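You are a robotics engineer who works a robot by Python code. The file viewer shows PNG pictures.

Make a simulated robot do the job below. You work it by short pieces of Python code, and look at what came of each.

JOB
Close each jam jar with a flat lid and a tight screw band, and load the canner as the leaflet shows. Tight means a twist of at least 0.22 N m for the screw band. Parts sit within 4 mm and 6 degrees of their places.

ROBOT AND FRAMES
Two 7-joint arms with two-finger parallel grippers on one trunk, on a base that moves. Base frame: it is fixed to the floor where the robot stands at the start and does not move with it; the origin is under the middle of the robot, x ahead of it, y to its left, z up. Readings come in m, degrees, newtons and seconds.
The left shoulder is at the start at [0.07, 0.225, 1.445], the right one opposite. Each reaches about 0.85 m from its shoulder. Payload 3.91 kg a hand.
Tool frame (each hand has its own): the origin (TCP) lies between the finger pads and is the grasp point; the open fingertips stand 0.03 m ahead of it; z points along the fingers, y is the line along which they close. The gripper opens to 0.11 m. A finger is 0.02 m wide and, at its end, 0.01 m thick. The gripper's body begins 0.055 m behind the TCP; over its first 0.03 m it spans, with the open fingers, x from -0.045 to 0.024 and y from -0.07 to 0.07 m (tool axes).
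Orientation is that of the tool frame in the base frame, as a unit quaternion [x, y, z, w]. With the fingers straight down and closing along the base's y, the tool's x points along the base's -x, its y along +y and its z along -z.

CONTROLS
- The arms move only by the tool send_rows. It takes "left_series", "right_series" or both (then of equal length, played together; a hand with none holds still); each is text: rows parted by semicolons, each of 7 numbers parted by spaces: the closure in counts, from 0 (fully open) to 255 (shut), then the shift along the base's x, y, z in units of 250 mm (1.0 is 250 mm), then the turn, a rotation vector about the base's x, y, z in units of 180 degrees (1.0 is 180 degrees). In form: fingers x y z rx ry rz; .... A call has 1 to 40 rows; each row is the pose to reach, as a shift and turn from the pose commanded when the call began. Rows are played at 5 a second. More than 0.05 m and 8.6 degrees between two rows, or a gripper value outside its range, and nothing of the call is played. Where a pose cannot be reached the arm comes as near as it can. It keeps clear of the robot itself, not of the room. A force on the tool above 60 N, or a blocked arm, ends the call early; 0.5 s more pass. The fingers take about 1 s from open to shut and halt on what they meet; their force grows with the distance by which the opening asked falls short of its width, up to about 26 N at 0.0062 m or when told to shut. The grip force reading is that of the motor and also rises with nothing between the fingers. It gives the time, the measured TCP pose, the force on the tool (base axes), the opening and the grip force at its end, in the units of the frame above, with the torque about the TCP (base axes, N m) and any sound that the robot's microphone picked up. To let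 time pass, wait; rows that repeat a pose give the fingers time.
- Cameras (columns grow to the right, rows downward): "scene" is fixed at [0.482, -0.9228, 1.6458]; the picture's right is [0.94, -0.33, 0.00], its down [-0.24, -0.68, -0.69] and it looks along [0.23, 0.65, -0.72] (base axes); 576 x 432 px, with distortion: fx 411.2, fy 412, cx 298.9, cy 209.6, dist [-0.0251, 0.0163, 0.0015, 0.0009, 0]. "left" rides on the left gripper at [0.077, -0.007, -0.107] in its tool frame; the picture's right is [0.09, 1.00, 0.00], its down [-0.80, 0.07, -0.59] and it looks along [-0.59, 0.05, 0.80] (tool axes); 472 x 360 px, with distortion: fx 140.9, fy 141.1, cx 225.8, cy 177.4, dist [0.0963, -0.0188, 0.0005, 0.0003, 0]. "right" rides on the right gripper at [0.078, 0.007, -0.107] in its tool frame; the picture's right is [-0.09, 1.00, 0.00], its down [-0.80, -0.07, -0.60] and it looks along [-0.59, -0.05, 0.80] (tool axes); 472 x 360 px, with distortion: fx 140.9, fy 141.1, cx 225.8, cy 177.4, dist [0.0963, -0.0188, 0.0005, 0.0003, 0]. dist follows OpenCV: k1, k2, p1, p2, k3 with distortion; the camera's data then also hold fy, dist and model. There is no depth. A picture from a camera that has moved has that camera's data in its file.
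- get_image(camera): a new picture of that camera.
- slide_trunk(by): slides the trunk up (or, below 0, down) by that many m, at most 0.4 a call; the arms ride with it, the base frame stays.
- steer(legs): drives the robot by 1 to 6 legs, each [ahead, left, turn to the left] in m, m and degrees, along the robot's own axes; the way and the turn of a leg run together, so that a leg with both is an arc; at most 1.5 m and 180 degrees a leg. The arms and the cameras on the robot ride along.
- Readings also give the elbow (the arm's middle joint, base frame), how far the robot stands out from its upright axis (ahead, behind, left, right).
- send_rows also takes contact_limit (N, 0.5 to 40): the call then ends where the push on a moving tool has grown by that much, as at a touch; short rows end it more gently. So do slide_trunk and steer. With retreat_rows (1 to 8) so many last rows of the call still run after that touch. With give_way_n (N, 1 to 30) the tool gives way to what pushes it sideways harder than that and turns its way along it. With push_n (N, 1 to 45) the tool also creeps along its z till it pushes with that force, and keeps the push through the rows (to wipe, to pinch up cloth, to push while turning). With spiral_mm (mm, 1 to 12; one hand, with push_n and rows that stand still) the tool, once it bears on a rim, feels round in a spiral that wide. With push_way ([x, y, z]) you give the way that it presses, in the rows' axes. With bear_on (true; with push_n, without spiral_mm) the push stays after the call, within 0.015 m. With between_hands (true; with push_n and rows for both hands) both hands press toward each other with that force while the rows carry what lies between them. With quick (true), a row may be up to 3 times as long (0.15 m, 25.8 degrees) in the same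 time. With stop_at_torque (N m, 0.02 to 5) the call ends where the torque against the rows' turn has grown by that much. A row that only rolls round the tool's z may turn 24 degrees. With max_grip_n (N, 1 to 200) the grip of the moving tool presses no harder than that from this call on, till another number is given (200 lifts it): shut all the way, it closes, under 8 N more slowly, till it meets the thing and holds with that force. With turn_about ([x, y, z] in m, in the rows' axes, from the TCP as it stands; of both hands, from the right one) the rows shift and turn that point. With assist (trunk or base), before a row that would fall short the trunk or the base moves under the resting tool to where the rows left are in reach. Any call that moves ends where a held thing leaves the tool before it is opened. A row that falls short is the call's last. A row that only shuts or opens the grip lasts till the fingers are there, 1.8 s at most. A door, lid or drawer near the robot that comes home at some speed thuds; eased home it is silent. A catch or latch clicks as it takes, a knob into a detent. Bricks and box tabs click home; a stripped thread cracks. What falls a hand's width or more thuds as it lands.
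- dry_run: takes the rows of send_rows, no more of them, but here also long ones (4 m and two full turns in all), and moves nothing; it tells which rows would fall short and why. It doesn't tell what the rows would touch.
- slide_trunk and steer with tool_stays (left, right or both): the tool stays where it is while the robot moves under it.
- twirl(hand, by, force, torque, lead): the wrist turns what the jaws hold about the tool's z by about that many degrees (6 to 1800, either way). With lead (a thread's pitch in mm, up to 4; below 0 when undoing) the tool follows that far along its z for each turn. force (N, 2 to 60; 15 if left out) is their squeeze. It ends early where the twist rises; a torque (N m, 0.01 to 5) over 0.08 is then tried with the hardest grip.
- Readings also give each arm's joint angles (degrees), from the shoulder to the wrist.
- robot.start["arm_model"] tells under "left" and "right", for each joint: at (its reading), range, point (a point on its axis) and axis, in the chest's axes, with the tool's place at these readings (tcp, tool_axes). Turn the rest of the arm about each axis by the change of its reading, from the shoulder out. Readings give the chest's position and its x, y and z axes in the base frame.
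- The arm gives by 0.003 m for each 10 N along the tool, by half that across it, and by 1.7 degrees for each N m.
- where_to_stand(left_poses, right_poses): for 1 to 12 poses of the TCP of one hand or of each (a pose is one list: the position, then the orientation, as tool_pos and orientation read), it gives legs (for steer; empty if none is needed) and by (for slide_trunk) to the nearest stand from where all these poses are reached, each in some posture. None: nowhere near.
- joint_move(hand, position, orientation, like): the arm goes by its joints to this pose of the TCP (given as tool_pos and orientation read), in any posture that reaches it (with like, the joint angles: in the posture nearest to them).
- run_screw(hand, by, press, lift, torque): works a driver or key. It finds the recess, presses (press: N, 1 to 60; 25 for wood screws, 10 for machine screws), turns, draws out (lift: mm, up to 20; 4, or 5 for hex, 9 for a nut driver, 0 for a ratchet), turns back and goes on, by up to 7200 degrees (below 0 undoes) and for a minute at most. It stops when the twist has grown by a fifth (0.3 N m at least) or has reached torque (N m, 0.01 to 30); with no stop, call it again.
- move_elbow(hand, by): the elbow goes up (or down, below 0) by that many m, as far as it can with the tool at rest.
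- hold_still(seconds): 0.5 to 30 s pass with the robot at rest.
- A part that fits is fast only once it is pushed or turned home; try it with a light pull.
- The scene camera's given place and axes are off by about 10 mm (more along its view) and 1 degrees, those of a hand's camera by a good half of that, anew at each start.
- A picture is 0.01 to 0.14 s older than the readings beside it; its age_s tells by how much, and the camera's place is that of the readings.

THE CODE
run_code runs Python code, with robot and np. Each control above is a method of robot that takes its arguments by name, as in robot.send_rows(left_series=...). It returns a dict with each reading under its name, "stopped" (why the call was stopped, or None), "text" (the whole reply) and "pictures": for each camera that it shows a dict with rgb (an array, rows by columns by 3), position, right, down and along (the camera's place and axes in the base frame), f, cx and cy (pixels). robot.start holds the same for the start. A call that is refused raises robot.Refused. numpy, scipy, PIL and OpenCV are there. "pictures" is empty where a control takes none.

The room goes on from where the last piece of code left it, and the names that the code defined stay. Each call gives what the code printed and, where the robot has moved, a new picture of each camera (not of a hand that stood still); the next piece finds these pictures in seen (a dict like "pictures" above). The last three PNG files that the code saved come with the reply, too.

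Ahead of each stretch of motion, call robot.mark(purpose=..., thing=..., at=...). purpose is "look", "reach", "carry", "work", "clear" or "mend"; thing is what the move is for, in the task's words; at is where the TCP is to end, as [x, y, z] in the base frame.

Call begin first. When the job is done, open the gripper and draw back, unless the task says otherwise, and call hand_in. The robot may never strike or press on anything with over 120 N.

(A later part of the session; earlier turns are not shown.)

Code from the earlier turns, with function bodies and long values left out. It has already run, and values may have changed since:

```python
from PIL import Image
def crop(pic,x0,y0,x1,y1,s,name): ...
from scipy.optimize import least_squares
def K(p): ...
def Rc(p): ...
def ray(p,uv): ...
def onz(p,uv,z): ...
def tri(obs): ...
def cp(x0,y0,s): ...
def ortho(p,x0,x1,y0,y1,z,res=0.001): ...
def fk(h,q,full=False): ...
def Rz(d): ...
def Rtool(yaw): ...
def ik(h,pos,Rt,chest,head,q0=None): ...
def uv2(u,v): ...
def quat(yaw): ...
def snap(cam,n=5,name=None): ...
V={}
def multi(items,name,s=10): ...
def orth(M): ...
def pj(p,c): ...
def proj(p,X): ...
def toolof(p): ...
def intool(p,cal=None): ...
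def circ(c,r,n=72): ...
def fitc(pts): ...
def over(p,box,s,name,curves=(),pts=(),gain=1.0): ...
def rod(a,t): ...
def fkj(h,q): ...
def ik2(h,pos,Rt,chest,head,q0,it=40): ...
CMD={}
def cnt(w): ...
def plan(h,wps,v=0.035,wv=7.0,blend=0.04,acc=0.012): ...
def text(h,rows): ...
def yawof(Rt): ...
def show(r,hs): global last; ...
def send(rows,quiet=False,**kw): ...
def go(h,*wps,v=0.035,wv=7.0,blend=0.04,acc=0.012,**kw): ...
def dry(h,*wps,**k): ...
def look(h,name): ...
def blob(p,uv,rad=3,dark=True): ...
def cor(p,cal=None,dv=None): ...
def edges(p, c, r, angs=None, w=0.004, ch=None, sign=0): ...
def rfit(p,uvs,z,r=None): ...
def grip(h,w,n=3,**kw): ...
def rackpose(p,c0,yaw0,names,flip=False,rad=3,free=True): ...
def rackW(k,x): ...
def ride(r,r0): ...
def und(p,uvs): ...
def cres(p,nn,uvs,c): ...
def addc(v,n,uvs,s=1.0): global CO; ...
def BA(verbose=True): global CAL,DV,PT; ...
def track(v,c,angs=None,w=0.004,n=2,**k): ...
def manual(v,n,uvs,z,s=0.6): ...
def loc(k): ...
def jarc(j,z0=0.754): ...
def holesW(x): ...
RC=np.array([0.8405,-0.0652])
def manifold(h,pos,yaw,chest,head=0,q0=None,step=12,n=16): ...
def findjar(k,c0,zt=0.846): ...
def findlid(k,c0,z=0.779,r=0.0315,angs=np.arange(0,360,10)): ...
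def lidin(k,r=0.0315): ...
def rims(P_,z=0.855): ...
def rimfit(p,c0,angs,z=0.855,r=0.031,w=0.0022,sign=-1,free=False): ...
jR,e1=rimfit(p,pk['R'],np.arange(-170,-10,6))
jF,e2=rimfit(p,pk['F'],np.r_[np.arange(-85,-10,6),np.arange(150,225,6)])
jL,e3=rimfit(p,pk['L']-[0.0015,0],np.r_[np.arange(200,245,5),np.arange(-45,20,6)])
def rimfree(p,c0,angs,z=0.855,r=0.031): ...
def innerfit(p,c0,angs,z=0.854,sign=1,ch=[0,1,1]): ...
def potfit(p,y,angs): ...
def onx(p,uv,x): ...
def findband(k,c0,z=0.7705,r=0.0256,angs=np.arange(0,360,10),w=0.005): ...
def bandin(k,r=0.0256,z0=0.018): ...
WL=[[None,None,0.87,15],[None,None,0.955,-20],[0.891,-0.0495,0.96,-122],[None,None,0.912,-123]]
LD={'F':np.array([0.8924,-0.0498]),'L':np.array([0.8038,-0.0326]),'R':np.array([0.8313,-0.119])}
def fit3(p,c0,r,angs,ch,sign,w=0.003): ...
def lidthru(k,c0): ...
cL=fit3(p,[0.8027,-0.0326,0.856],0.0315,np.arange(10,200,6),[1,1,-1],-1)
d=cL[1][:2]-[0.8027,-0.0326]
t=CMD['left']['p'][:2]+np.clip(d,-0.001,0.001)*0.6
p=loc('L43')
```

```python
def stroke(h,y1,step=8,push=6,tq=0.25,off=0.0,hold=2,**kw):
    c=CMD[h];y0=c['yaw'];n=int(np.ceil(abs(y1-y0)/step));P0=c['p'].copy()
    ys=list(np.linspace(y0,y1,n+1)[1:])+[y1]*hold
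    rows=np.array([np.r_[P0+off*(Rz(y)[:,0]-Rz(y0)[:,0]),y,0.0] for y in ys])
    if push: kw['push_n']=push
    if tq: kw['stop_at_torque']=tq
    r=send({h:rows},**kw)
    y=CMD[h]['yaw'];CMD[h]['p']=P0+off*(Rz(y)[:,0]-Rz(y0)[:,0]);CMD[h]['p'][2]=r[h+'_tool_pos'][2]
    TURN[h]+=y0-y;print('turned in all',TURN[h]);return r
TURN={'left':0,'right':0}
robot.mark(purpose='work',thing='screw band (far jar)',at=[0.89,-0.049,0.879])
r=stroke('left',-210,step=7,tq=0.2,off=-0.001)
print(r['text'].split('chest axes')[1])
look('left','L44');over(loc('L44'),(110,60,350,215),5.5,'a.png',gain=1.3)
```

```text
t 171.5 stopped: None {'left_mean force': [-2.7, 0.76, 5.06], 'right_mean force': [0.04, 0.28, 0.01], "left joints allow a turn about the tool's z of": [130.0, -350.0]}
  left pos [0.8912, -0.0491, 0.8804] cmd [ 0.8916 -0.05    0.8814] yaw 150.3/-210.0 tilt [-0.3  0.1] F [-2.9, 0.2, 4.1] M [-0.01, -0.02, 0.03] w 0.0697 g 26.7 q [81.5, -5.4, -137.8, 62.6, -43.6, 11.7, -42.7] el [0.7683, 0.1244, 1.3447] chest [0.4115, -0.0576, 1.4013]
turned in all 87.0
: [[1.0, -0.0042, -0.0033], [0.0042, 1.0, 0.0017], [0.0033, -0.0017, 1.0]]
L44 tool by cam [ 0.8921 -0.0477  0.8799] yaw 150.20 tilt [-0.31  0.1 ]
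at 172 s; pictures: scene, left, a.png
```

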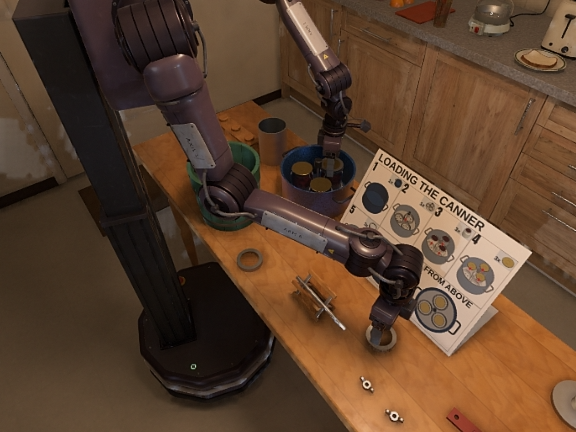

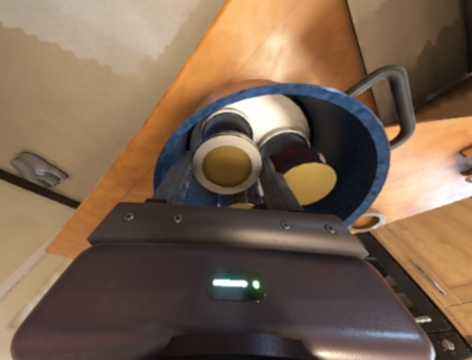

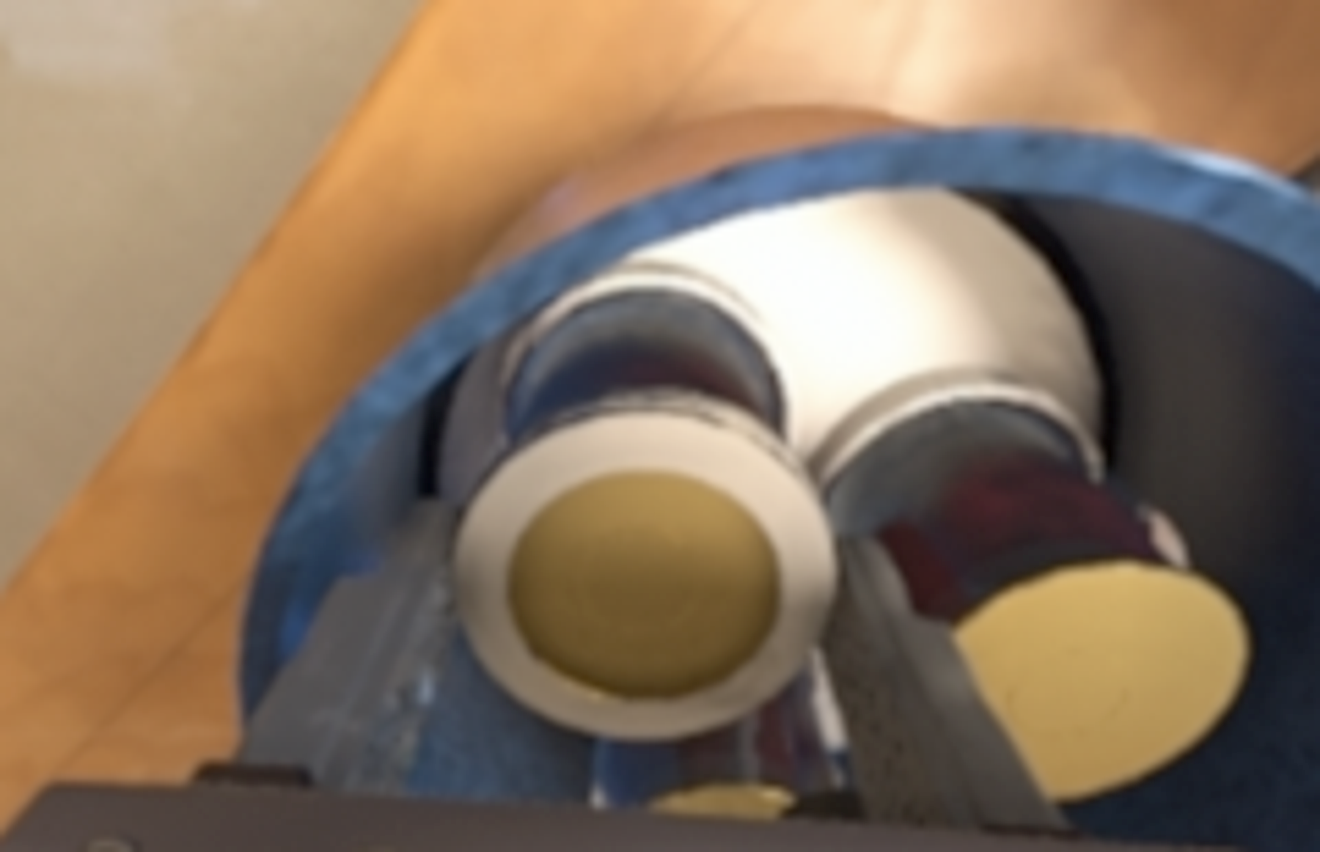

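```python
def back(h,y1,dxy=(0,0),w=0.079,step=16):
    grip(h,w,1);c=CMD[h];y0=c['yaw'];n=int(np.ceil(abs(y1-y0)/step))+1
    s=np.r_[0.5,np.ones(n-2),0.5].cumsum();s/=s[-1]
    return send({h:np.array([np.r_[c['p'],y0+(y1-y0)*k,w] for k in s])})
def bandout(k,z0=0.0195,ch=[0.3,0.3,1]):
    return fit3(intool(k),[0,0,z0],0.0355,np.r_[np.arange(-84,85,6),np.arange(96,265,6)],ch,-1,0.003)
r=back('left',-114)
look('left','L45');c=bandout('L45');c2_=bandin('L45',z0=0.0195)
over(intool('L45'),(150,90,300,215),8,'a.png',curves=[circ(c[0],0.0256),circ(c[0],0.0355)])
```

```text
t 173.2 stopped: None {'left_mean force': [-1.01, 0.03, -0.29], 'right_mean force': [-0.1, 0.3, 0.01], "left joints allow a turn about the tool's z of": [130.0, -350.0]}
  left pos [0.891, -0.0496, 0.8806] cmd [ 0.8916 -0.05    0.8804] yaw 150.2/-210.0 tilt [-0.3  0.1] F [-0.1, 0.0, -0.5] M [0.01, 0.02, 0.0] w 0.0792 g 0.0 q [81.6, -5.3, -137.7, 62.7, -43.7, 11.8, -42.8] el [0.7695, 0.1253, 1.3423] chest [0.4123, -0.0585, 1.4031]
t 175.0 stopped: None {"left joints allow a turn about the tool's z of": [230.0, -250.0]}
  left pos [0.8915, -0.0497, 0.8772] cmd [ 0.8916 -0.05    0.8804] yaw -113.4/-114.0 tilt [-0.4  0. ] F [-0.2, 0.3, -0.3] M [-0.02, 0.01, -0.02] w 0.0792 g 0.0 q [65.6, 3.5, -104.4, 55.4, -63.3, -11.4, 29.2] el [0.7474, 0.1655, 1.2728] chest [0.4121, -0.0582, 1.4027]
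L45 tool by cam [ 0.8908 -0.0482  0.8776] yaw -113.37 tilt [-0.24  0.12]
fit3 [-0.0021  0.      0.0175] 0.13 at z0 (array([-0.0034,  0.0001,  0.0195]), 0.0361)
band in tool [0.0002 0.     0.015  0.0256] 0.1709357023451415 at z0: (array([-0.0027,  0.0003,  0.0195]), 0.0266, 0.00019, 43)
at 175 s; pictures: scene, left, a.png
```

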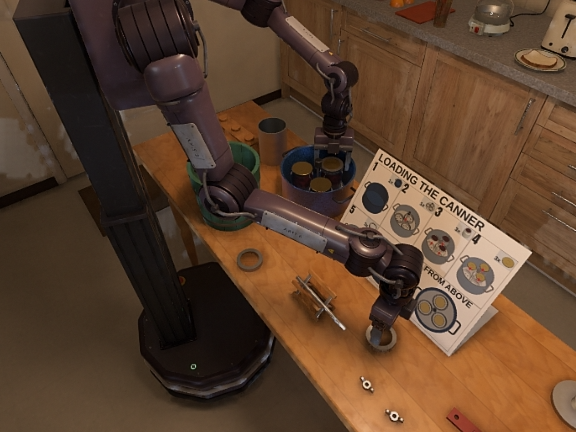

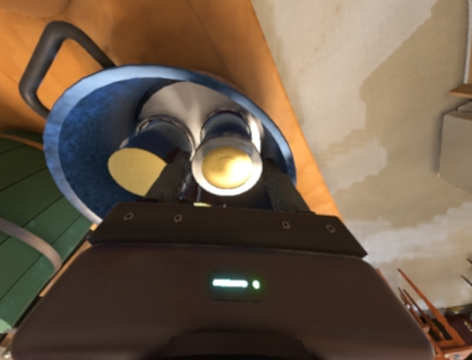

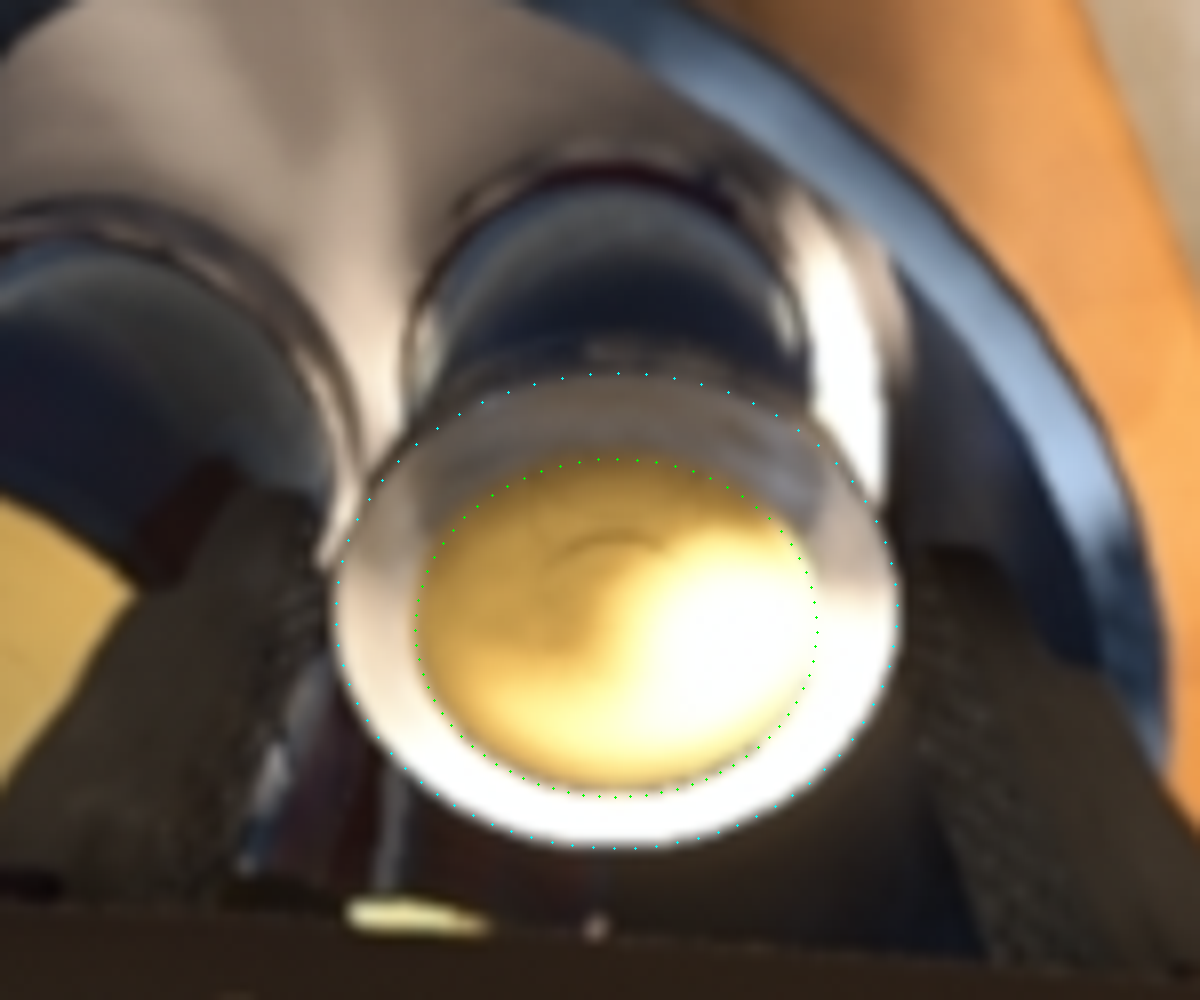

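```python
def stroke(h,y1,step=7,push=6,tq=0.25,dxy=(0,0),hold=2,**kw):
    c=CMD[h];y0=c['yaw'];n=int(np.ceil(abs(y1-y0)/step));P0=c['p'].copy()
    ks=list(np.linspace(0,1,n+1)[1:])+[1]*hold
    rows=np.array([np.r_[P0+k*np.r_[dxy,0],y0+k*(y1-y0),0.0] for k in ks])
    if push: kw['push_n']=push
    if tq: kw['stop_at_torque']=tq
    r=send({h:rows},**kw)
    y=CMD[h]['yaw'];CMD[h]['p']=P0+(y-y0)/(y1-y0)*np.r_[dxy,0];CMD[h]['p'][2]=r[h+'_tool_pos'][2]
    TURN[h]+=y0-y;print('turned in all',TURN[h]);return r
def close(h,d=(0,0,0),n=3):
    c=CMD[h];return send({h:np.array([np.r_[c['p']+d,c['yaw'],0.0]]*(n if np.any(d) else 1))})
CMD['left']['p'][2]=0.8774
r=close('left',(-0.0004,-0.0008,0),4)
r=stroke('left',-210,tq=0.2,dxy=(-0.0006,0.0008))
look('left','L46');c=bandout('L46',0.0165);snap('scene',name='S16');over(cor('S16'),(275,135,365,215),13,'c.png',curves=[circ([*j,0.855],0.031) for j in (jR,jF,jL)],gain=1.5)
```

```text
t 176.6 stopped: None {'left_mean force': [-1.3, -0.72, 2.19], 'right_mean force': [-0.05, 0.3, -0.11], "left joints allow a turn about the tool's z of": [230.0, -250.0]}
  left pos [0.8906, -0.0507, 0.8791] cmd [ 0.8912 -0.0508  0.8774] yaw -113.7/-114.0 tilt [-0.4  0.2] F [-1.7, -1.0, 1.5] M [0.04, 0.1, 0.02] w 0.0691 g 26.3 q [65.6, 3.1, -104.5, 55.1, -63.4, -11.3, 28.9] el [0.7521, 0.1655, 1.2721] chest [0.4109, -0.0578, 1.4027]
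t 180.0 stopped: None {'left_mean force': [-2.15, 1.05, 5.44], 'right_mean force': [0.26, -0.02, -0.33], "left joints allow a turn about the tool's z of": [130.0, -350.0]}
  left pos [0.8904, -0.0491, 0.8783] cmd [ 0.8906 -0.05    0.8774] yaw 150.5/-210.0 tilt [-0.1  0.5] F [-2.9, 0.8, 4.9] M [-0.03, 0.03, 0.01] w 0.0691 g 25.3 q [76.7, -2.3, -128.2, 59.9, -51.1, 5.5, -50.6] el [0.7656, 0.1377, 1.3205] chest [0.4115, -0.0566, 1.4021]
turned in all 183.0
L46 tool by cam [ 0.8907 -0.0484  0.8778] yaw 150.39 tilt [-0.21  0.5 ]
fit3 [-0.0007  0.0002  0.0184] 0.13 at z0 (array([0.0005, 0.0001, 0.0165]), 0.035)
at 180 s; pictures: scene, left, c.png
```

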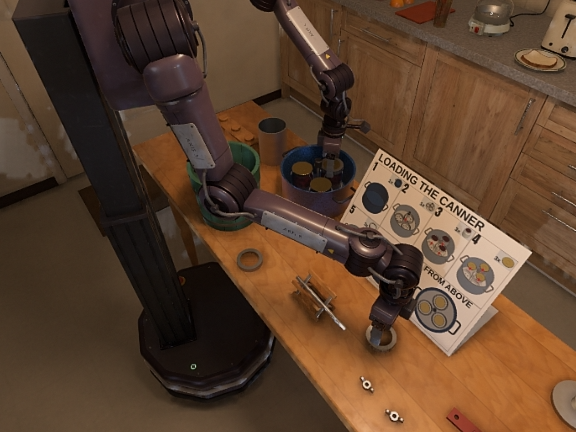

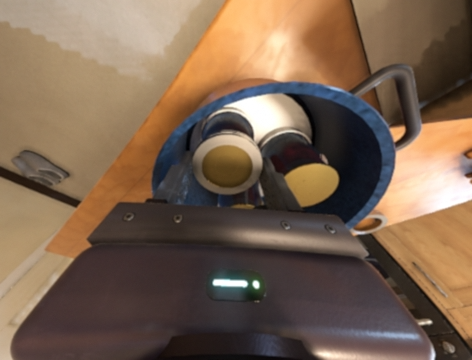

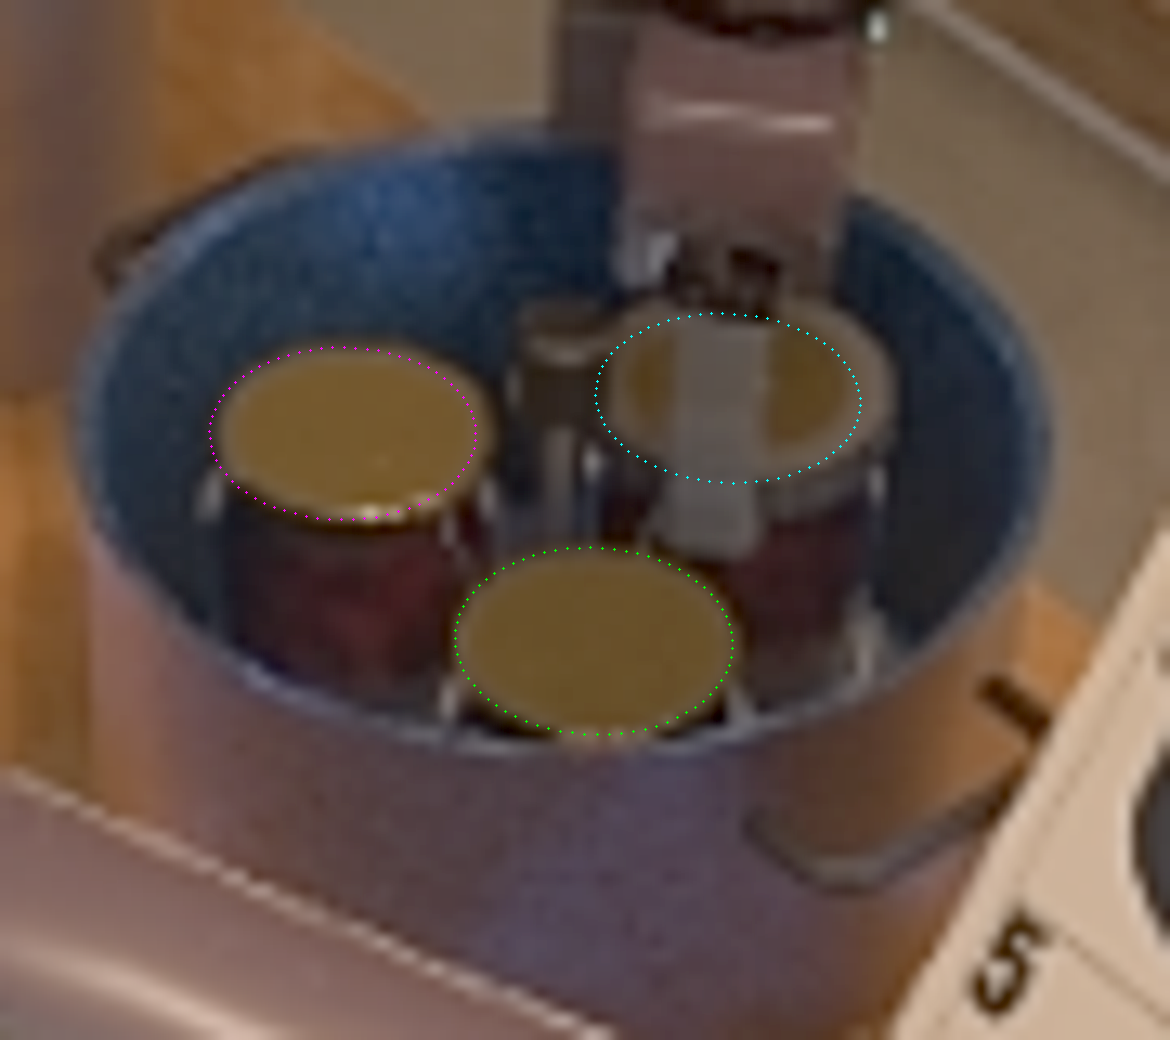

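```python
def scenestate(k,done=()):
    p=cor(k);out={}
    e=edges(p,[*RC,0.8745],0.112,np.arange(0,360,4),0.005,ch=[1,0,-1],sign=1);out['pot']=rfit(p,e,0.8745)[0][:2]
    for n,j in (('L',jL),('R',jR),('F',jF)):
        if n in done: continue
        e=edges(p,[j[0]+0.001,j[1],0.855],0.031,np.arange(0,360,8),0.005,ch=[0.5,1,-0.5],sign=-1);out[n]=rfit(p,e,0.855)[0][:2]
    print(k,out);return out
for k in ('S14','S15','S16'): scenestate(k,('F',))
for k in ('L41','L42','L43','L45'):
    p=loc(k);a_=fit3(p,[0.804,-0.0326,0.856],0.0315,np.arange(10,200,6),[1,1,-1],-1)[1];b_=potfit(p,0,np.arange(-20,190,5));print(k,'L-pot',a_[:2]-b_)
for k in ('L44','L46'):
    p=loc(k);a_=fit3(p,[0.832,-0.119,0.856],0.0315,np.arange(-170,20,6),[1,1,-1],-1)[1];b_=potfit(p,0,np.arange(-160,50,5));print(k,'R-pot',a_[:2]-b_)
```

```text
S14 {'pot': array([ 0.8404, -0.0659]), 'L': array([ 0.8023, -0.032 ]), 'R': array([ 0.8289, -0.119 ])}
S15 {'pot': array([ 0.8401, -0.066 ]), 'L': array([ 0.8023, -0.032 ]), 'R': array([ 0.829 , -0.1191])}
S16 {'pot': array([ 0.8405, -0.0657]), 'L': array([ 0.8027, -0.0319]), 'R': array([ 0.8294, -0.1182])}
fit3 [ 0.8036 -0.0322  0.8572] 0.07 at z0 (array([ 0.8028, -0.0325,  0.856 ]), 0.0317)
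pot [ 0.8398 -0.0662  0.8745] 0.0001 37 (array([ 0.8397, -0.0664,  0.8745]), 0.1121)
L41 L-pot [-0.037   0.0337]
fit3 [ 0.8039 -0.0326  0.8556] 0.1 at z0 (array([ 0.8042, -0.0324,  0.856 ]), 0.0314)
pot [ 0.8405 -0.0669  0.8745] 0.00016 35 (array([ 0.8409, -0.0662,  0.8745]), 0.1114)
L42 L-pot [-0.0363  0.0345]
fit3 [ 0.8044 -0.0333  0.8573] 0.09 at z0 (array([ 0.8031, -0.0338,  0.856 ]), 0.0318)
pot [ 0.8406 -0.067   0.8745] 0.00019 34 (array([ 0.84  , -0.0681,  0.8745]), 0.113)
L43 L-pot [-0.0375  0.0332]
fit3 [ 0.8034 -0.0333  0.8563] 0.1 at z0 (array([ 0.8031, -0.0334,  0.856 ]), 0.0315)
pot [ 0.8397 -0.0673  0.8745] 9e-05 33 (array([ 0.8396, -0.0676,  0.8745]), 0.1123)
L45 L-pot [-0.0366  0.0339]
fit3 [ 0.8314 -0.1173  0.859 ] 0.1 at z0 (array([ 0.8283, -0.1182,  0.856 ]), 0.0322)
pot [ 0.8394 -0.0658  0.8745] 0.00018 31 (array([ 0.8387, -0.0654,  0.8745]), 0.1127)
L44 R-pot [-0.0111 -0.0524]
fit3 [ 0.8306 -0.1179  0.8588] 0.09 at z0 (array([ 0.8276, -0.1188,  0.856 ]), 0.0322)
pot [ 0.8391 -0.0665  0.8745] 0.00031 31 (array([ 0.8378, -0.0656,  0.8745]), 0.1134)
L46 R-pot [-0.0115 -0.0523]
at 180 s; pictures: none, as the robot has not moved
```

```python
r=back('left',-114)
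look('left','L47');c=bandout('L47',0.017);CMD['left']['p'][2]=r['left_tool_pos'][2]
r=close('left',(-0.0002,-0.0006,0),4)
r=stroke('left',-210,step=6,tq=0.2,dxy=(-0.0006,0.0008))
look('left','L48');c=bandout('L48',0.017)
```

```text
t 181.7 stopped: None {'left_mean force': [-0.59, -0.36, -0.24], 'right_mean force': [-0.17, 0.15, 0.27], "left joints allow a turn about the tool's z of": [130.0, -350.0]}
  left pos [0.889, -0.0485, 0.8759] cmd [ 0.8906 -0.05    0.8783] yaw 150.5/-210.0 tilt [-0.2  0.5] F [-0.1, -0.3, -0.5] M [-0.04, -0.02, 0.02] w 0.0788 g 0.0 q [76.9, -2.0, -128.2, 60.4, -51.1, 5.4, -50.5] el [0.7659, 0.1414, 1.3226] chest [0.4117, -0.0573, 1.4009]
t 183.5 stopped: None {"left joints allow a turn about the tool's z of": [230.0, -250.0]}
  left pos [0.8902, -0.0499, 0.8744] cmd [ 0.8906 -0.05    0.8783] yaw -113.7/-114.0 tilt [-0.4 -0.1] F [-1.0, 0.2, -0.1] M [0.02, 0.0, 0.02] w 0.0788 g 0.0 q [63.4, 3.8, -100.6, 54.3, -64.4, -14.3, 26.4] el [0.7451, 0.1654, 1.2637] chest [0.4117, -0.0573, 1.4009]
L47 tool by cam [ 0.8902 -0.0491  0.8743] yaw -113.60 tilt [-0.45 -0.11]
fit3 [-0.0014  0.0009  0.0156] 0.12 at z0 (array([-0.0023,  0.001 ,  0.017 ]), 0.0359)
t 185.0 stopped: None {'left_mean force': [-0.49, -0.08, -0.07], 'right_mean force': [-0.02, -0.19, 0.26], "left joints allow a turn about the tool's z of": [230.0, -250.0]}
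  left pos [0.8893, -0.0502, 0.8755] cmd [ 0.8904 -0.0506  0.8744] yaw -113.4/-114.0 tilt [0. 0.] F [0.5, 1.4, 0.2] M [-0.03, -0.07, 0.0] w 0.0681 g 26.0 q [63.3, 4.0, -100.6, 55.0, -64.3, -14.9, 26.9] el [0.7445, 0.1673, 1.2644] chest [0.4119, -0.0572, 1.4009]
t 188.8 stopped: None {'left_mean force': [0.48, 0.68, 6.14], 'right_mean force': [-0.09, -0.17, 0.11], "left joints allow a turn about the tool's z of": [130.0, -350.0]}
  left pos [0.888, -0.0498, 0.8738] cmd [ 0.8898 -0.0498  0.8744] yaw 150.5/-210.0 tilt [ 0.1 -0.1] F [1.4, -0.2, 4.6] M [-0.01, -0.01, 0.01] w 0.068 g 26.0 q [74.6, -0.8, -124.5, 59.4, -52.7, 2.6, -53.4] el [0.7614, 0.147, 1.3103] chest [0.4118, -0.0578, 1.4005]
turned in all 279.0
L48 tool by cam [ 0.8892 -0.0499  0.8745] yaw 150.43 tilt [ 0.11 -0.09]
fit3 [-0.0004  0.0001  0.0161] 0.11 at z0 (array([-0.001 ,  0.0001,  0.017 ]), 0.0358)
at 189 s; pictures: scene, left
```

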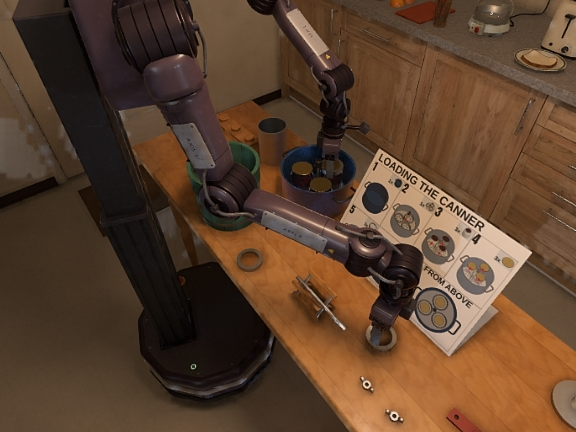

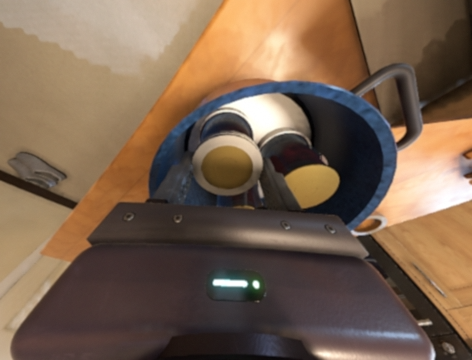

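```python
def back(h,y1,d=(0,0,0),w=0.079,step=16):
    grip(h,w,1);c=CMD[h];y0=c['yaw'];n=int(np.ceil(abs(y1-y0)/step))+1
    s=np.r_[0.5,np.ones(n-2),0.5].cumsum();s/=s[-1]
    return send({h:np.array([np.r_[c['p']+d,y0+(y1-y0)*k,w] for k in s])})
r=back('left',-114,(0.0005,-0.0004,0.003))
look('left','L49');c=bandout('L49',0.017);CMD['left']['p'][2]=r['left_tool_pos'][2]
r=close('left')
r=stroke('left',-210,step=5,tq=0.2,dxy=(-0.0005,0.0006))
look('left','L50');c=bandout('L50',0.017)
```

```text
t 190.3 stopped: None {'left_mean force': [-0.23, 0.13, -0.37], 'right_mean force': [-0.23, 0.02, 0.1], "left joints allow a turn about the tool's z of": [130.0, -350.0]}
  left pos [0.8884, -0.0503, 0.8742] cmd [ 0.8898 -0.0498  0.8738] yaw 150.5/-210.0 tilt [-0.1 -0.1] F [-0.2, -0.5, -1.2] M [0.03, 0.01, -0.02] w 0.0792 g 0.0 q [74.7, -0.9, -124.4, 59.3, -52.9, 2.8, -53.5] el [0.767, 0.1468, 1.311] chest [0.4113, -0.0581, 1.4021]
t 192.2 stopped: None {"left joints allow a turn about the tool's z of": [230.0, -250.0]}
  left pos [0.89, -0.0502, 0.8758] cmd [ 0.8903 -0.0502  0.8768] yaw -113.4/-114.0 tilt [-0.4 -0.3] F [0.3, -0.6, 0.4] M [0.0, 0.0, -0.02] w 0.0792 g 0.1 q [61.7, 4.2, -97.2, 53.9, -65.4, -16.9, 24.6] el [0.7394, 0.1719, 1.2547] chest [0.4112, -0.058, 1.4021]
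L49 tool by cam [ 0.8904 -0.0494  0.8747] yaw -113.48 tilt [-0.34 -0.19]
fit3 [-0.0016  0.0008  0.0169] 0.13 at z0 (array([-0.0017,  0.0008,  0.017 ]), 0.0355)
t 193.3 stopped: None {'left_mean force': [-0.34, -0.09, -0.09], 'right_mean force': [0.11, -0.23, 0.19], "left joints allow a turn about the tool's z of": [230.0, -250.0]}
  left pos [0.8899, -0.0498, 0.8761] cmd [ 0.8903 -0.0502  0.8758] yaw -113.4/-114.0 tilt [-0.4  0. ] F [-0.4, -0.7, 0.4] M [0.02, 0.08, -0.02] w 0.0693 g 25.6 q [61.8, 4.2, -97.2, 53.9, -65.6, -16.9, 24.6] el [0.7394, 0.1719, 1.2547] chest [0.4112, -0.058, 1.4021]
t 197.9 stopped: None {'left_mean force': [-0.71, 1.34, 6.85], 'right_mean force': [-0.08, 0.01, -0.16], "left joints allow a turn about the tool's z of": [130.0, -350.0]}
  left pos [0.8898, -0.0491, 0.8747] cmd [ 0.8898 -0.0496  0.8758] yaw 150.8/-210.0 tilt [0.  0.5] F [0.2, 1.8, 6.4] M [-0.03, 0.05, 0.08] w 0.0693 g 25.7 q [72.9, -0.4, -121.2, 57.8, -55.2, 0.5, -55.8] el [0.7598, 0.1477, 1.3031] chest [0.4107, -0.0566, 1.4022]
turned in all 375.0
L50 tool by cam [ 0.8892 -0.0495  0.8741] yaw 150.71 tilt [-0.04  0.45]
fit3 [-0.0021  0.0002  0.0174] 0.15 at z0 (array([-0.0018,  0.0002,  0.017 ]), 0.0354)
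at 198 s; pictures: scene
```

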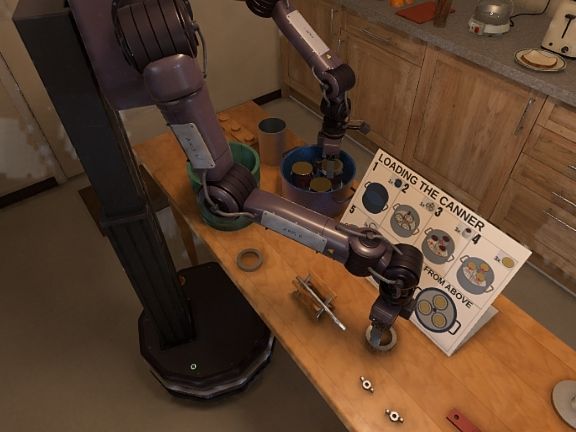

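```python
def stroke(h,y1,step=7,push=6,tq=0.25,dxy=(0,0),hold=2,pre=0,**kw):
    c=CMD[h];y0=c['yaw'];n=int(np.ceil(abs(y1-y0)/step));P0=c['p'].copy()
    ks=[0]*pre+list(np.linspace(0,1,n+1)[1:])+[1]*hold
    rows=np.array([np.r_[P0+k*np.r_[dxy,0],y0+k*(y1-y0),0.0] for k in ks])
    if push: kw['push_n']=push
    if tq: kw['stop_at_torque']=tq
    r=send({h:rows},**kw)
    y=CMD[h]['yaw'];CMD[h]['p']=P0+(y-y0)/(y1-y0)*np.r_[dxy,0];CMD[h]['p'][2]=r[h+'_tool_pos'][2]
    TURN[h]+=y0-y;print('turned in all',TURN[h]);return r
r=back('left',-114,(0.0005,-0.0006,0.002))
look('left','L51');c=bandout('L51',0.017);CMD['left']['p'][2]=r['left_tool_pos'][2]
r=close('left')
r=stroke('left',-160,step=2.5,push=20,tq=0.25,pre=2)
look('left','L52');c=bandout('L52',0.017);snap('scene',name='S17');scenestate('S17',('F',));
```

```text
t 199.1 stopped: None {'left_mean force': [-0.17, 0.5, -0.13], 'right_mean force': [-0.1, 0.18, -0.13], "left joints allow a turn about the tool's z of": [130.0, -350.0]}
  left pos [0.8897, -0.0493, 0.8751] cmd [ 0.8898 -0.0496  0.8747] yaw 150.6/-210.0 tilt [-0.1  0.4] F [0.6, 0.4, 0.6] M [0.03, 0.02, -0.05] w 0.0791 g 0.2 q [73.0, -0.3, -121.1, 58.1, -55.3, 0.4, -55.8] el [0.7602, 0.1488, 1.3063] chest [0.4112, -0.0577, 1.4007]
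t 200.9 stopped: None {"left joints allow a turn about the tool's z of": [230.0, -250.0]}
  left pos [0.8883, -0.0495, 0.8736] cmd [ 0.8903 -0.0502  0.8767] yaw -113.3/-114.0 tilt [-0.5  0.1] F [0.8, -0.8, 0.3] M [-0.01, -0.01, 0.0] w 0.0791 g 0.1 q [60.1, 4.2, -94.3, 53.1, -66.4, -19.5, 22.8] el [0.7396, 0.1684, 1.2517] chest [0.4112, -0.0574, 1.4007]
L51 tool by cam [ 0.8894 -0.0489  0.8729] yaw -113.36 tilt [-0.49  0.05]
fit3 [-0.0009  0.0014  0.0162] 0.12 at z0 (array([-0.0014,  0.0015,  0.017 ]), 0.0357)
t 202.2 stopped: None {'left_mean force': [-0.56, 0.21, 1.2], 'right_mean force': [0.13, 0.22, -0.21], "left joints allow a turn about the tool's z of": [230.0, -250.0]}
  left pos [0.8878, -0.0497, 0.8747] cmd [ 0.8903 -0.0502  0.8736] yaw -113.7/-114.0 tilt [-0.2  0.1] F [-1.4, -0.7, 2.6] M [-0.05, -0.07, 0.02] w 0.0693 g 26.4 q [60.2, 4.3, -94.3, 53.4, -66.3, -19.6, 22.8] el [0.7411, 0.1728, 1.2505] chest [0.4108, -0.0572, 1.4016]
t 207.2 stopped: None {'left_mean force': [-1.27, 1.88, 19.69], 'right_mean force': [0.2, -0.33, -0.32], "left joints allow a turn about the tool's z of": [180.0, -300.0]}
  left pos [0.8891, -0.051, 0.8655] cmd [ 0.8903 -0.0502  0.8736] yaw -159.6/-160.0 tilt [0.1 0. ] F [-1.2, 1.7, 20.2] M [0.0, 0.02, 0.06] w 0.069 g 25.2 q [64.8, 1.7, -106.6, 52.2, -61.1, -10.0, -17.6] el [0.7452, 0.1562, 1.2704] chest [0.4094, -0.0566, 1.401]
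turned in all 421.0
L52 tool by cam [ 0.8904 -0.0508  0.8648] yaw -159.48 tilt [ 0.1  -0.06]
fit3 [-0.0001  0.0006  0.014 ] 0.35 at z0 (array([-0.002 ,  0.0008,  0.017 ]), 0.0364)
S17 {'pot': array([ 0.8401, -0.0666]), 'L': array([ 0.8032, -0.032 ]), 'R': array([ 0.8299, -0.1184])}
at 207 s; pictures: scene, left
```

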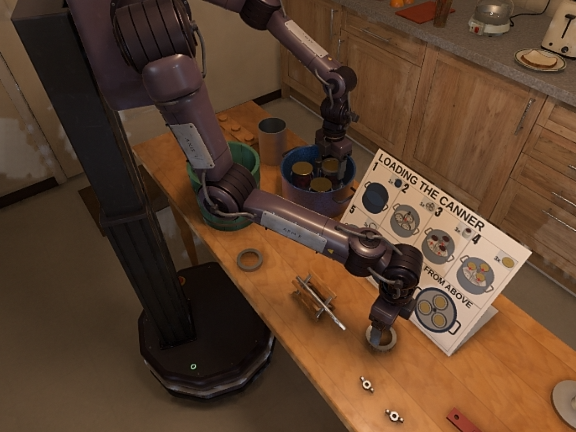

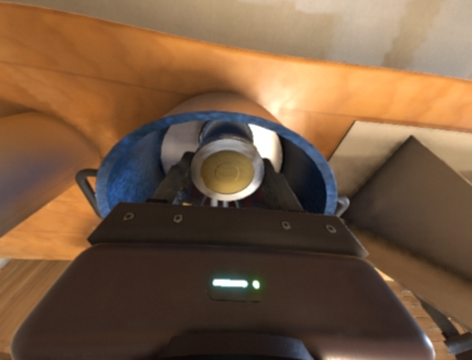

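```python
c=bandout('L52',0.009);print(r['text'].split('chest axes')[1])
over(intool('L52'),(150,90,300,215),8,'a.png',curves=[circ(c[0],0.0256),circ(c[0],0.0355)],gain=1.3)
over(cor('S17'),(295,135,365,205),16,'c.png',gain=1.6)
multi([(V['L44'],(185,100,275,200)),(V['L50'],(185,100,275,200))],'b.png',8)
```

```text
fit3 [-0.001   0.0002  0.0085] 0.1 at z0 (array([-0.0014,  0.0002,  0.009 ]), 0.0357)
: [[1.0, -0.0041, -0.0018], [0.0041, 1.0, 0.0014], [0.0017, -0.0014, 1.0]]
at 207 s; pictures: a.png, c.png, b.png
```

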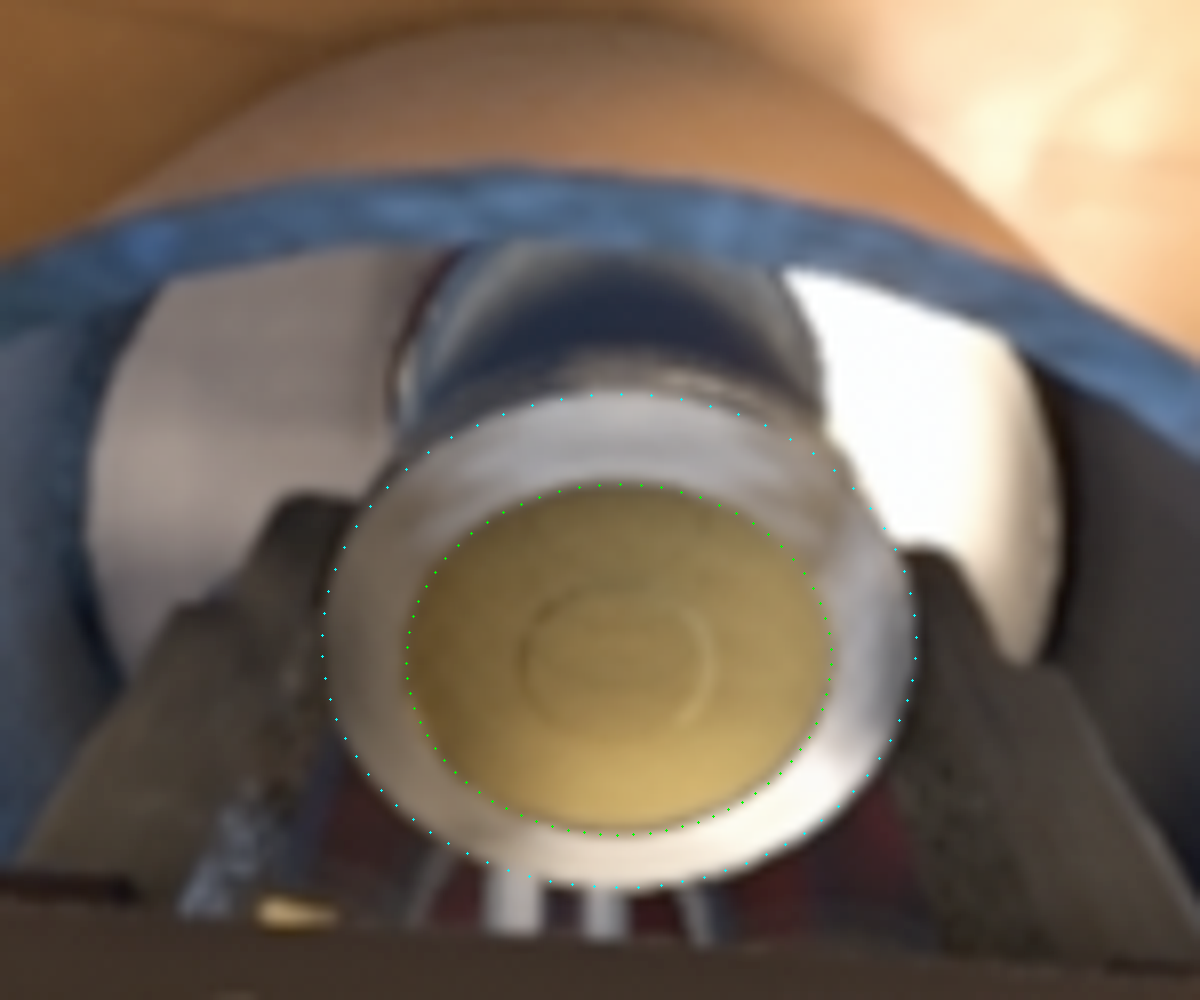

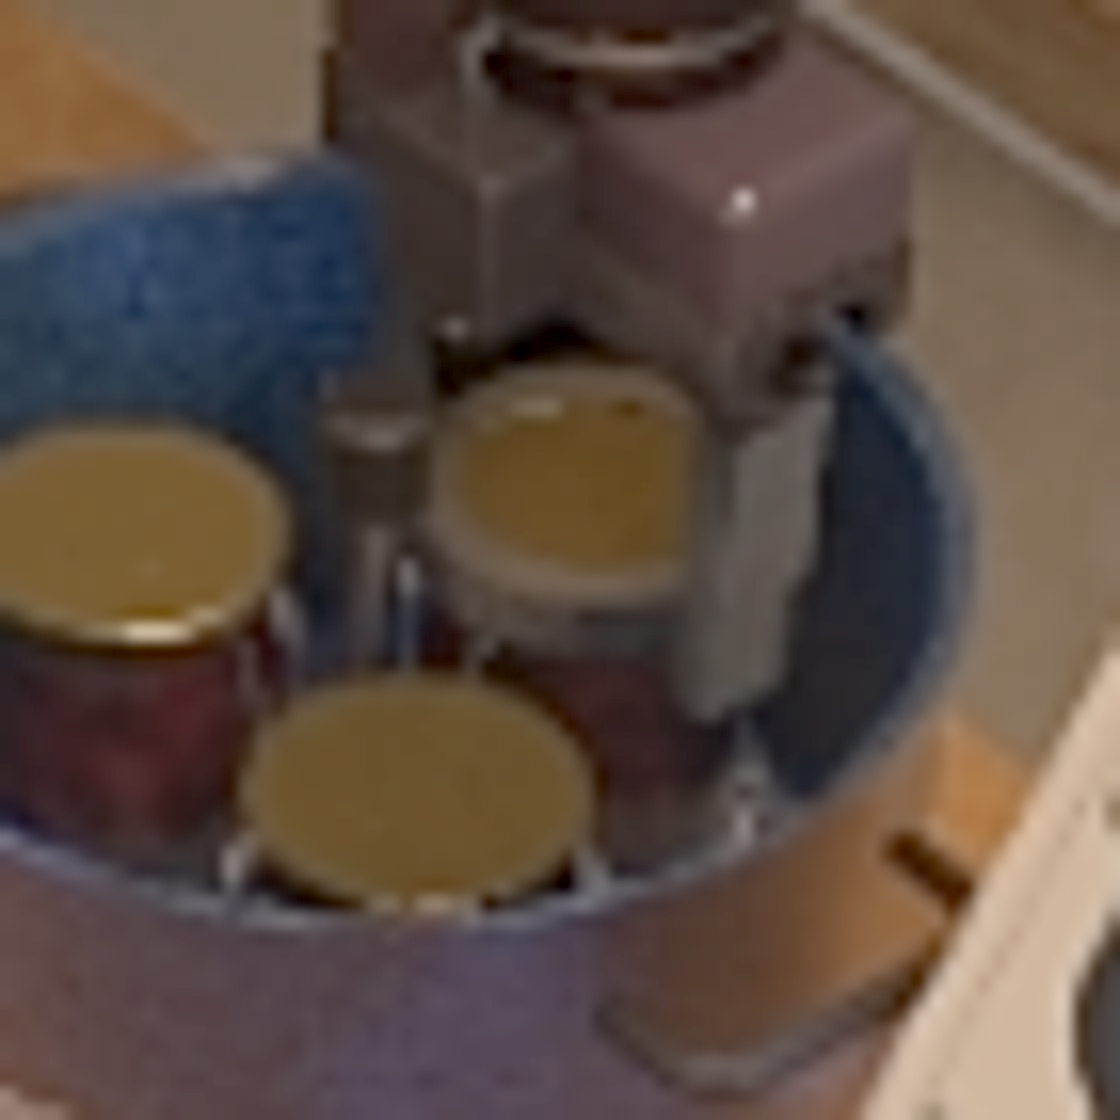

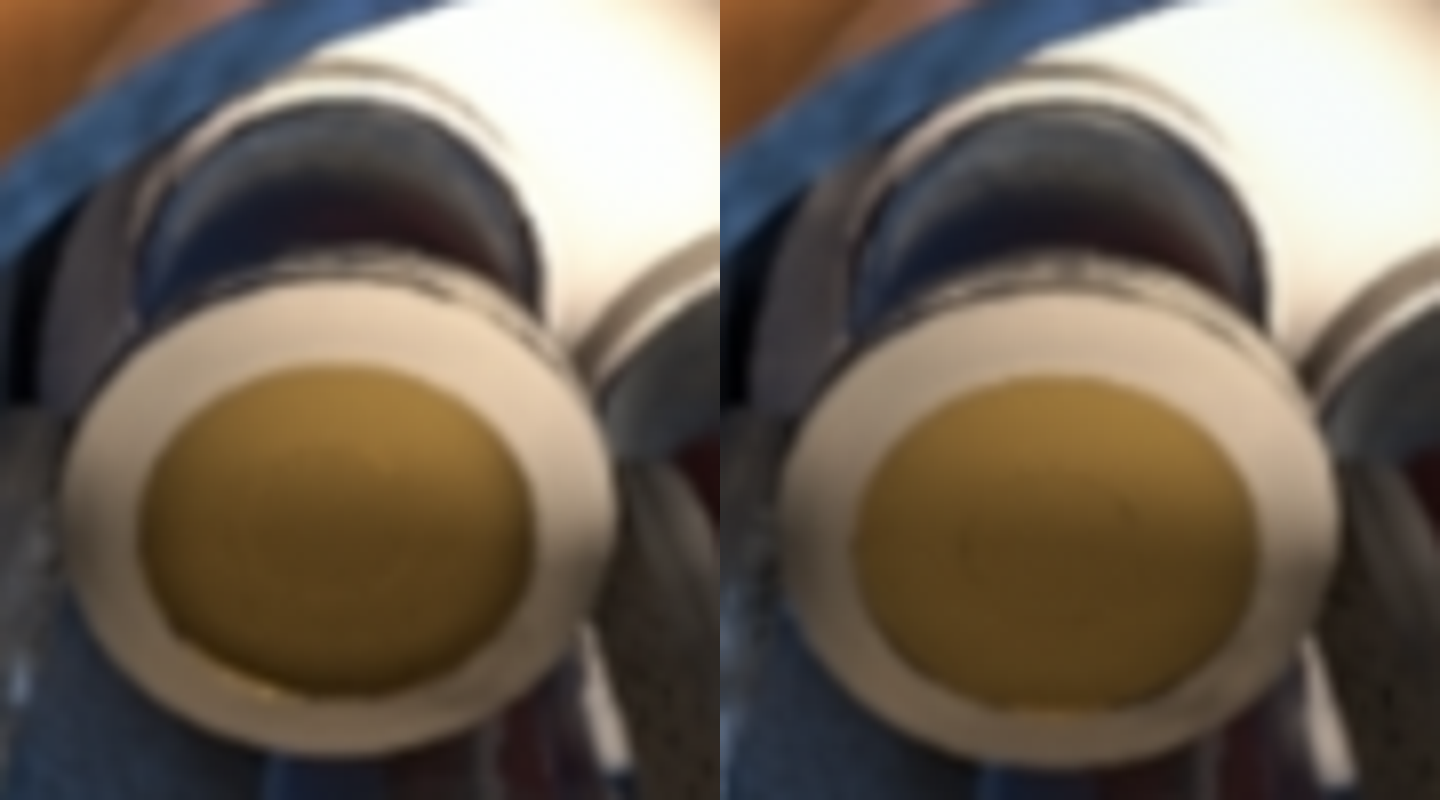

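```python
def enh(k,box,s=16,lo=10,hi=90):
    im=np.asarray(Image.fromarray(V[k]['rgb']).crop(box).resize(((box[2]-box[0])*s,(box[3]-box[1])*s),Image.BICUBIC)).astype(float)
    return (255*np.clip((im-lo)/(hi-lo),0,1)).astype(np.uint8)
Image.fromarray(np.hstack([enh(k,(317,155,347,195),13,5,70) for k in ('S14','S15','S16','S17')])).save('a.png')
import io,contextlib
for k,ang in [('L43',0),('L45',87),('L47',183),('L49',279),('L51',375),('L44',87),('L46',183),('L48',279),('L50',375),('L52',421)]:
    p=loc(k);y=V[k]['cmd']['yaw']
    with contextlib.redirect_stdout(io.StringIO()):
        b=fit3(p,[0.8903,-0.05,0.8585],0.0355,y+np.r_[np.arange(-84,85,6),np.arange(96,265,6)],[0.3,0.3,1],-1)[0]
        pc=potfit(p,0,np.arange(-20,190,5) if y>-140 else np.arange(-160,50,5) if y<-180 else np.arange(-80,116,5))
        q=fit3(p,[*pc,0.8745],0.112,np.arange(-20,170,5) if y>-140 else np.arange(-140,50,5) if y<-180 else np.arange(-80,116,5),[1,0,-1],1)[0]
    o=p['position'];print(k,ang,b,q,'band-pot',b-q,'dist',np.linalg.norm(b[:2]-o[:2]))
```

```text
L43 0 [ 0.8906 -0.05    0.8623] [ 0.8408 -0.0673  0.8758] band-pot [ 0.0498  0.0173 -0.0134] dist 0.07909650905556172
L45 87 [ 0.8907 -0.0519  0.86  ] [ 0.8398 -0.0674  0.8747] band-pot [ 0.0509  0.0155 -0.0147] dist 0.07969807085170681
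L47 183 [ 0.8908 -0.0516  0.859 ] [ 0.8397 -0.0671  0.8748] band-pot [ 0.0511  0.0156 -0.0158] dist 0.0793537427618452
L49 279 [ 0.8902 -0.052   0.8588] [ 0.8397 -0.0665  0.8756] band-pot [ 0.0505  0.0145 -0.0169] dist 0.07980255074659624
L51 375 [ 0.891  -0.0516  0.8573] [ 0.8408 -0.0669  0.8754] band-pot [ 0.0502  0.0154 -0.0182] dist 0.07873638400579847
L44 87 [ 0.89   -0.0493  0.8606] [ 0.8395 -0.0655  0.8753] band-pot [ 0.0506  0.0161 -0.0148] dist 0.07987471997333838
L46 183 [ 0.89   -0.0497  0.86  ] [ 0.8392 -0.0657  0.8759] band-pot [ 0.0507  0.0161 -0.0159] dist 0.07888905800748655
L48 279 [ 0.8894 -0.0497  0.8579] [ 0.8395 -0.0649  0.8749] band-pot [ 0.0499  0.0152 -0.017 ] dist 0.07774159136406696
L50 375 [ 0.888  -0.0486  0.8573] [ 0.8386 -0.0648  0.8751] band-pot [ 0.0493  0.0162 -0.0179] dist 0.08004235687587716
L52 421 [ 0.8894 -0.0508  0.8567] [ 0.8387 -0.0655  0.8754] band-pot [ 0.0507  0.0147 -0.0187] dist 0.07844347868456658
at 207 s; pictures: a.png
```

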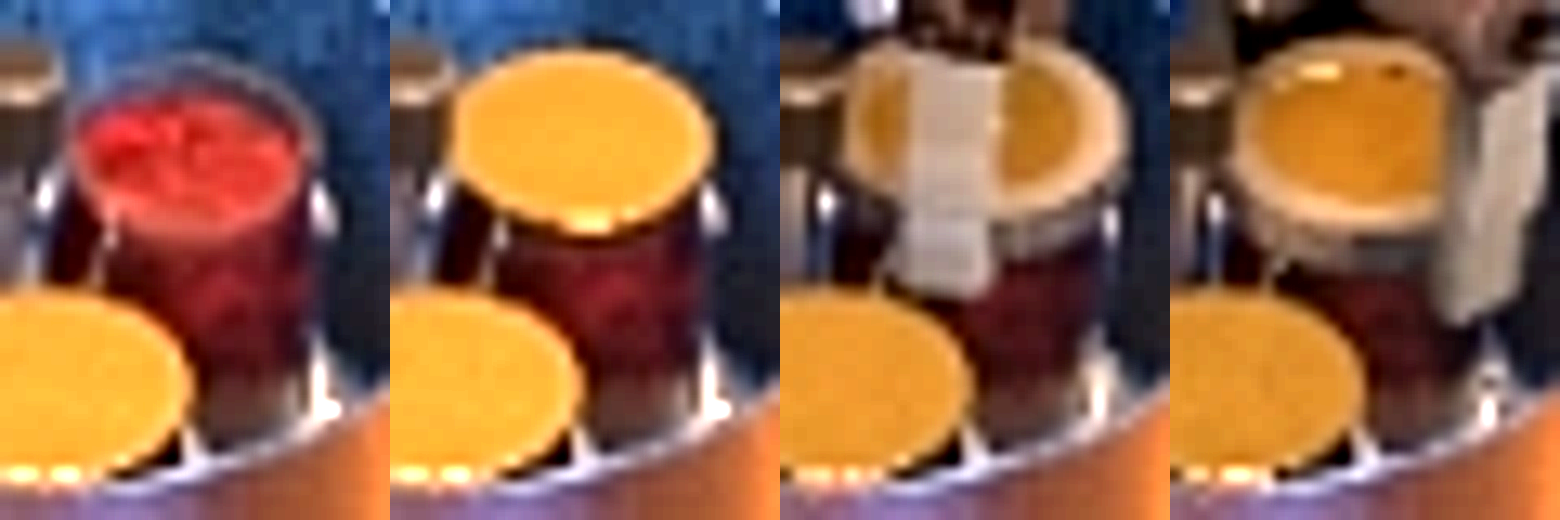

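```python
def bandh(k,c0,angs):
    p=loc(k);y=V[k]['cmd']['yaw']
    with contextlib.redirect_stdout(io.StringIO()):
        b=fit3(p,[c0[0],c0[1],0.858],0.0355,y+np.r_[np.arange(-84,85,6),np.arange(96,265,6)],[0.3,0.3,1],-1)[0]
        pc=potfit(p,0,angs);q=fit3(p,[*pc,0.8745],0.112,angs,[1,0,-1],1)[0]
    print(k,'band',b,'band-pot',b-q,'tcp',V[k]['cmd']['p']);return b
r=back('left',-114,(0.0002,-0.0005,0.011))
look('left','L53');c=bandout('L53',0.016);CMD['left']['p'][2]=r['left_tool_pos'][2];bandh('L53',[0.8903,-0.05],np.arange(-20,170,5))
```

```text
t 208.9 stopped: None {'left_mean force': [-0.41, 0.32, 0.02], 'right_mean force': [0.14, -0.02, -0.01], "left joints allow a turn about the tool's z of": [180.0, -300.0]}
  left pos [0.8915, -0.0505, 0.8658] cmd [ 0.8903 -0.0502  0.8655] yaw -159.7/-160.0 tilt [-0.1  0.1] F [0.5, 0.9, 0.1] M [-0.01, 0.01, -0.02] w 0.079 g 0.0 q [64.9, 1.9, -106.4, 52.9, -61.3, -10.2, -17.3] el [0.7464, 0.1585, 1.2686] chest [0.4128, -0.0588, 1.4008]
t 210.1 stopped: None {"left joints allow a turn about the tool's z of": [230.0, -250.0]}
  left pos [0.889, -0.0502, 0.867] cmd [ 0.8905 -0.0507  0.8765] yaw -113.6/-114.0 tilt [-0.5  0.1] F [0.5, -0.2, 0.0] M [-0.01, -0.03, -0.03] w 0.079 g 0.0 q [59.1, 3.8, -93.4, 51.7, -65.9, -20.4, 21.1] el [0.7364, 0.1679, 1.2463] chest [0.4126, -0.0587, 1.4008]
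L53 tool by cam [ 0.8886 -0.0486  0.8678] yaw -113.63 tilt [-0.44 -0.  ]
fit3 [ 0.0008 -0.0013  0.0147] 0.3 at z0 (array([ 0.    , -0.0012,  0.016 ]), 0.0359)
L53 band [ 0.8922 -0.0522  0.8566] band-pot [ 0.0511  0.0148 -0.0183] tcp [ 0.8905 -0.0507  0.867 ]
at 210 s; pictures: scene, left
```

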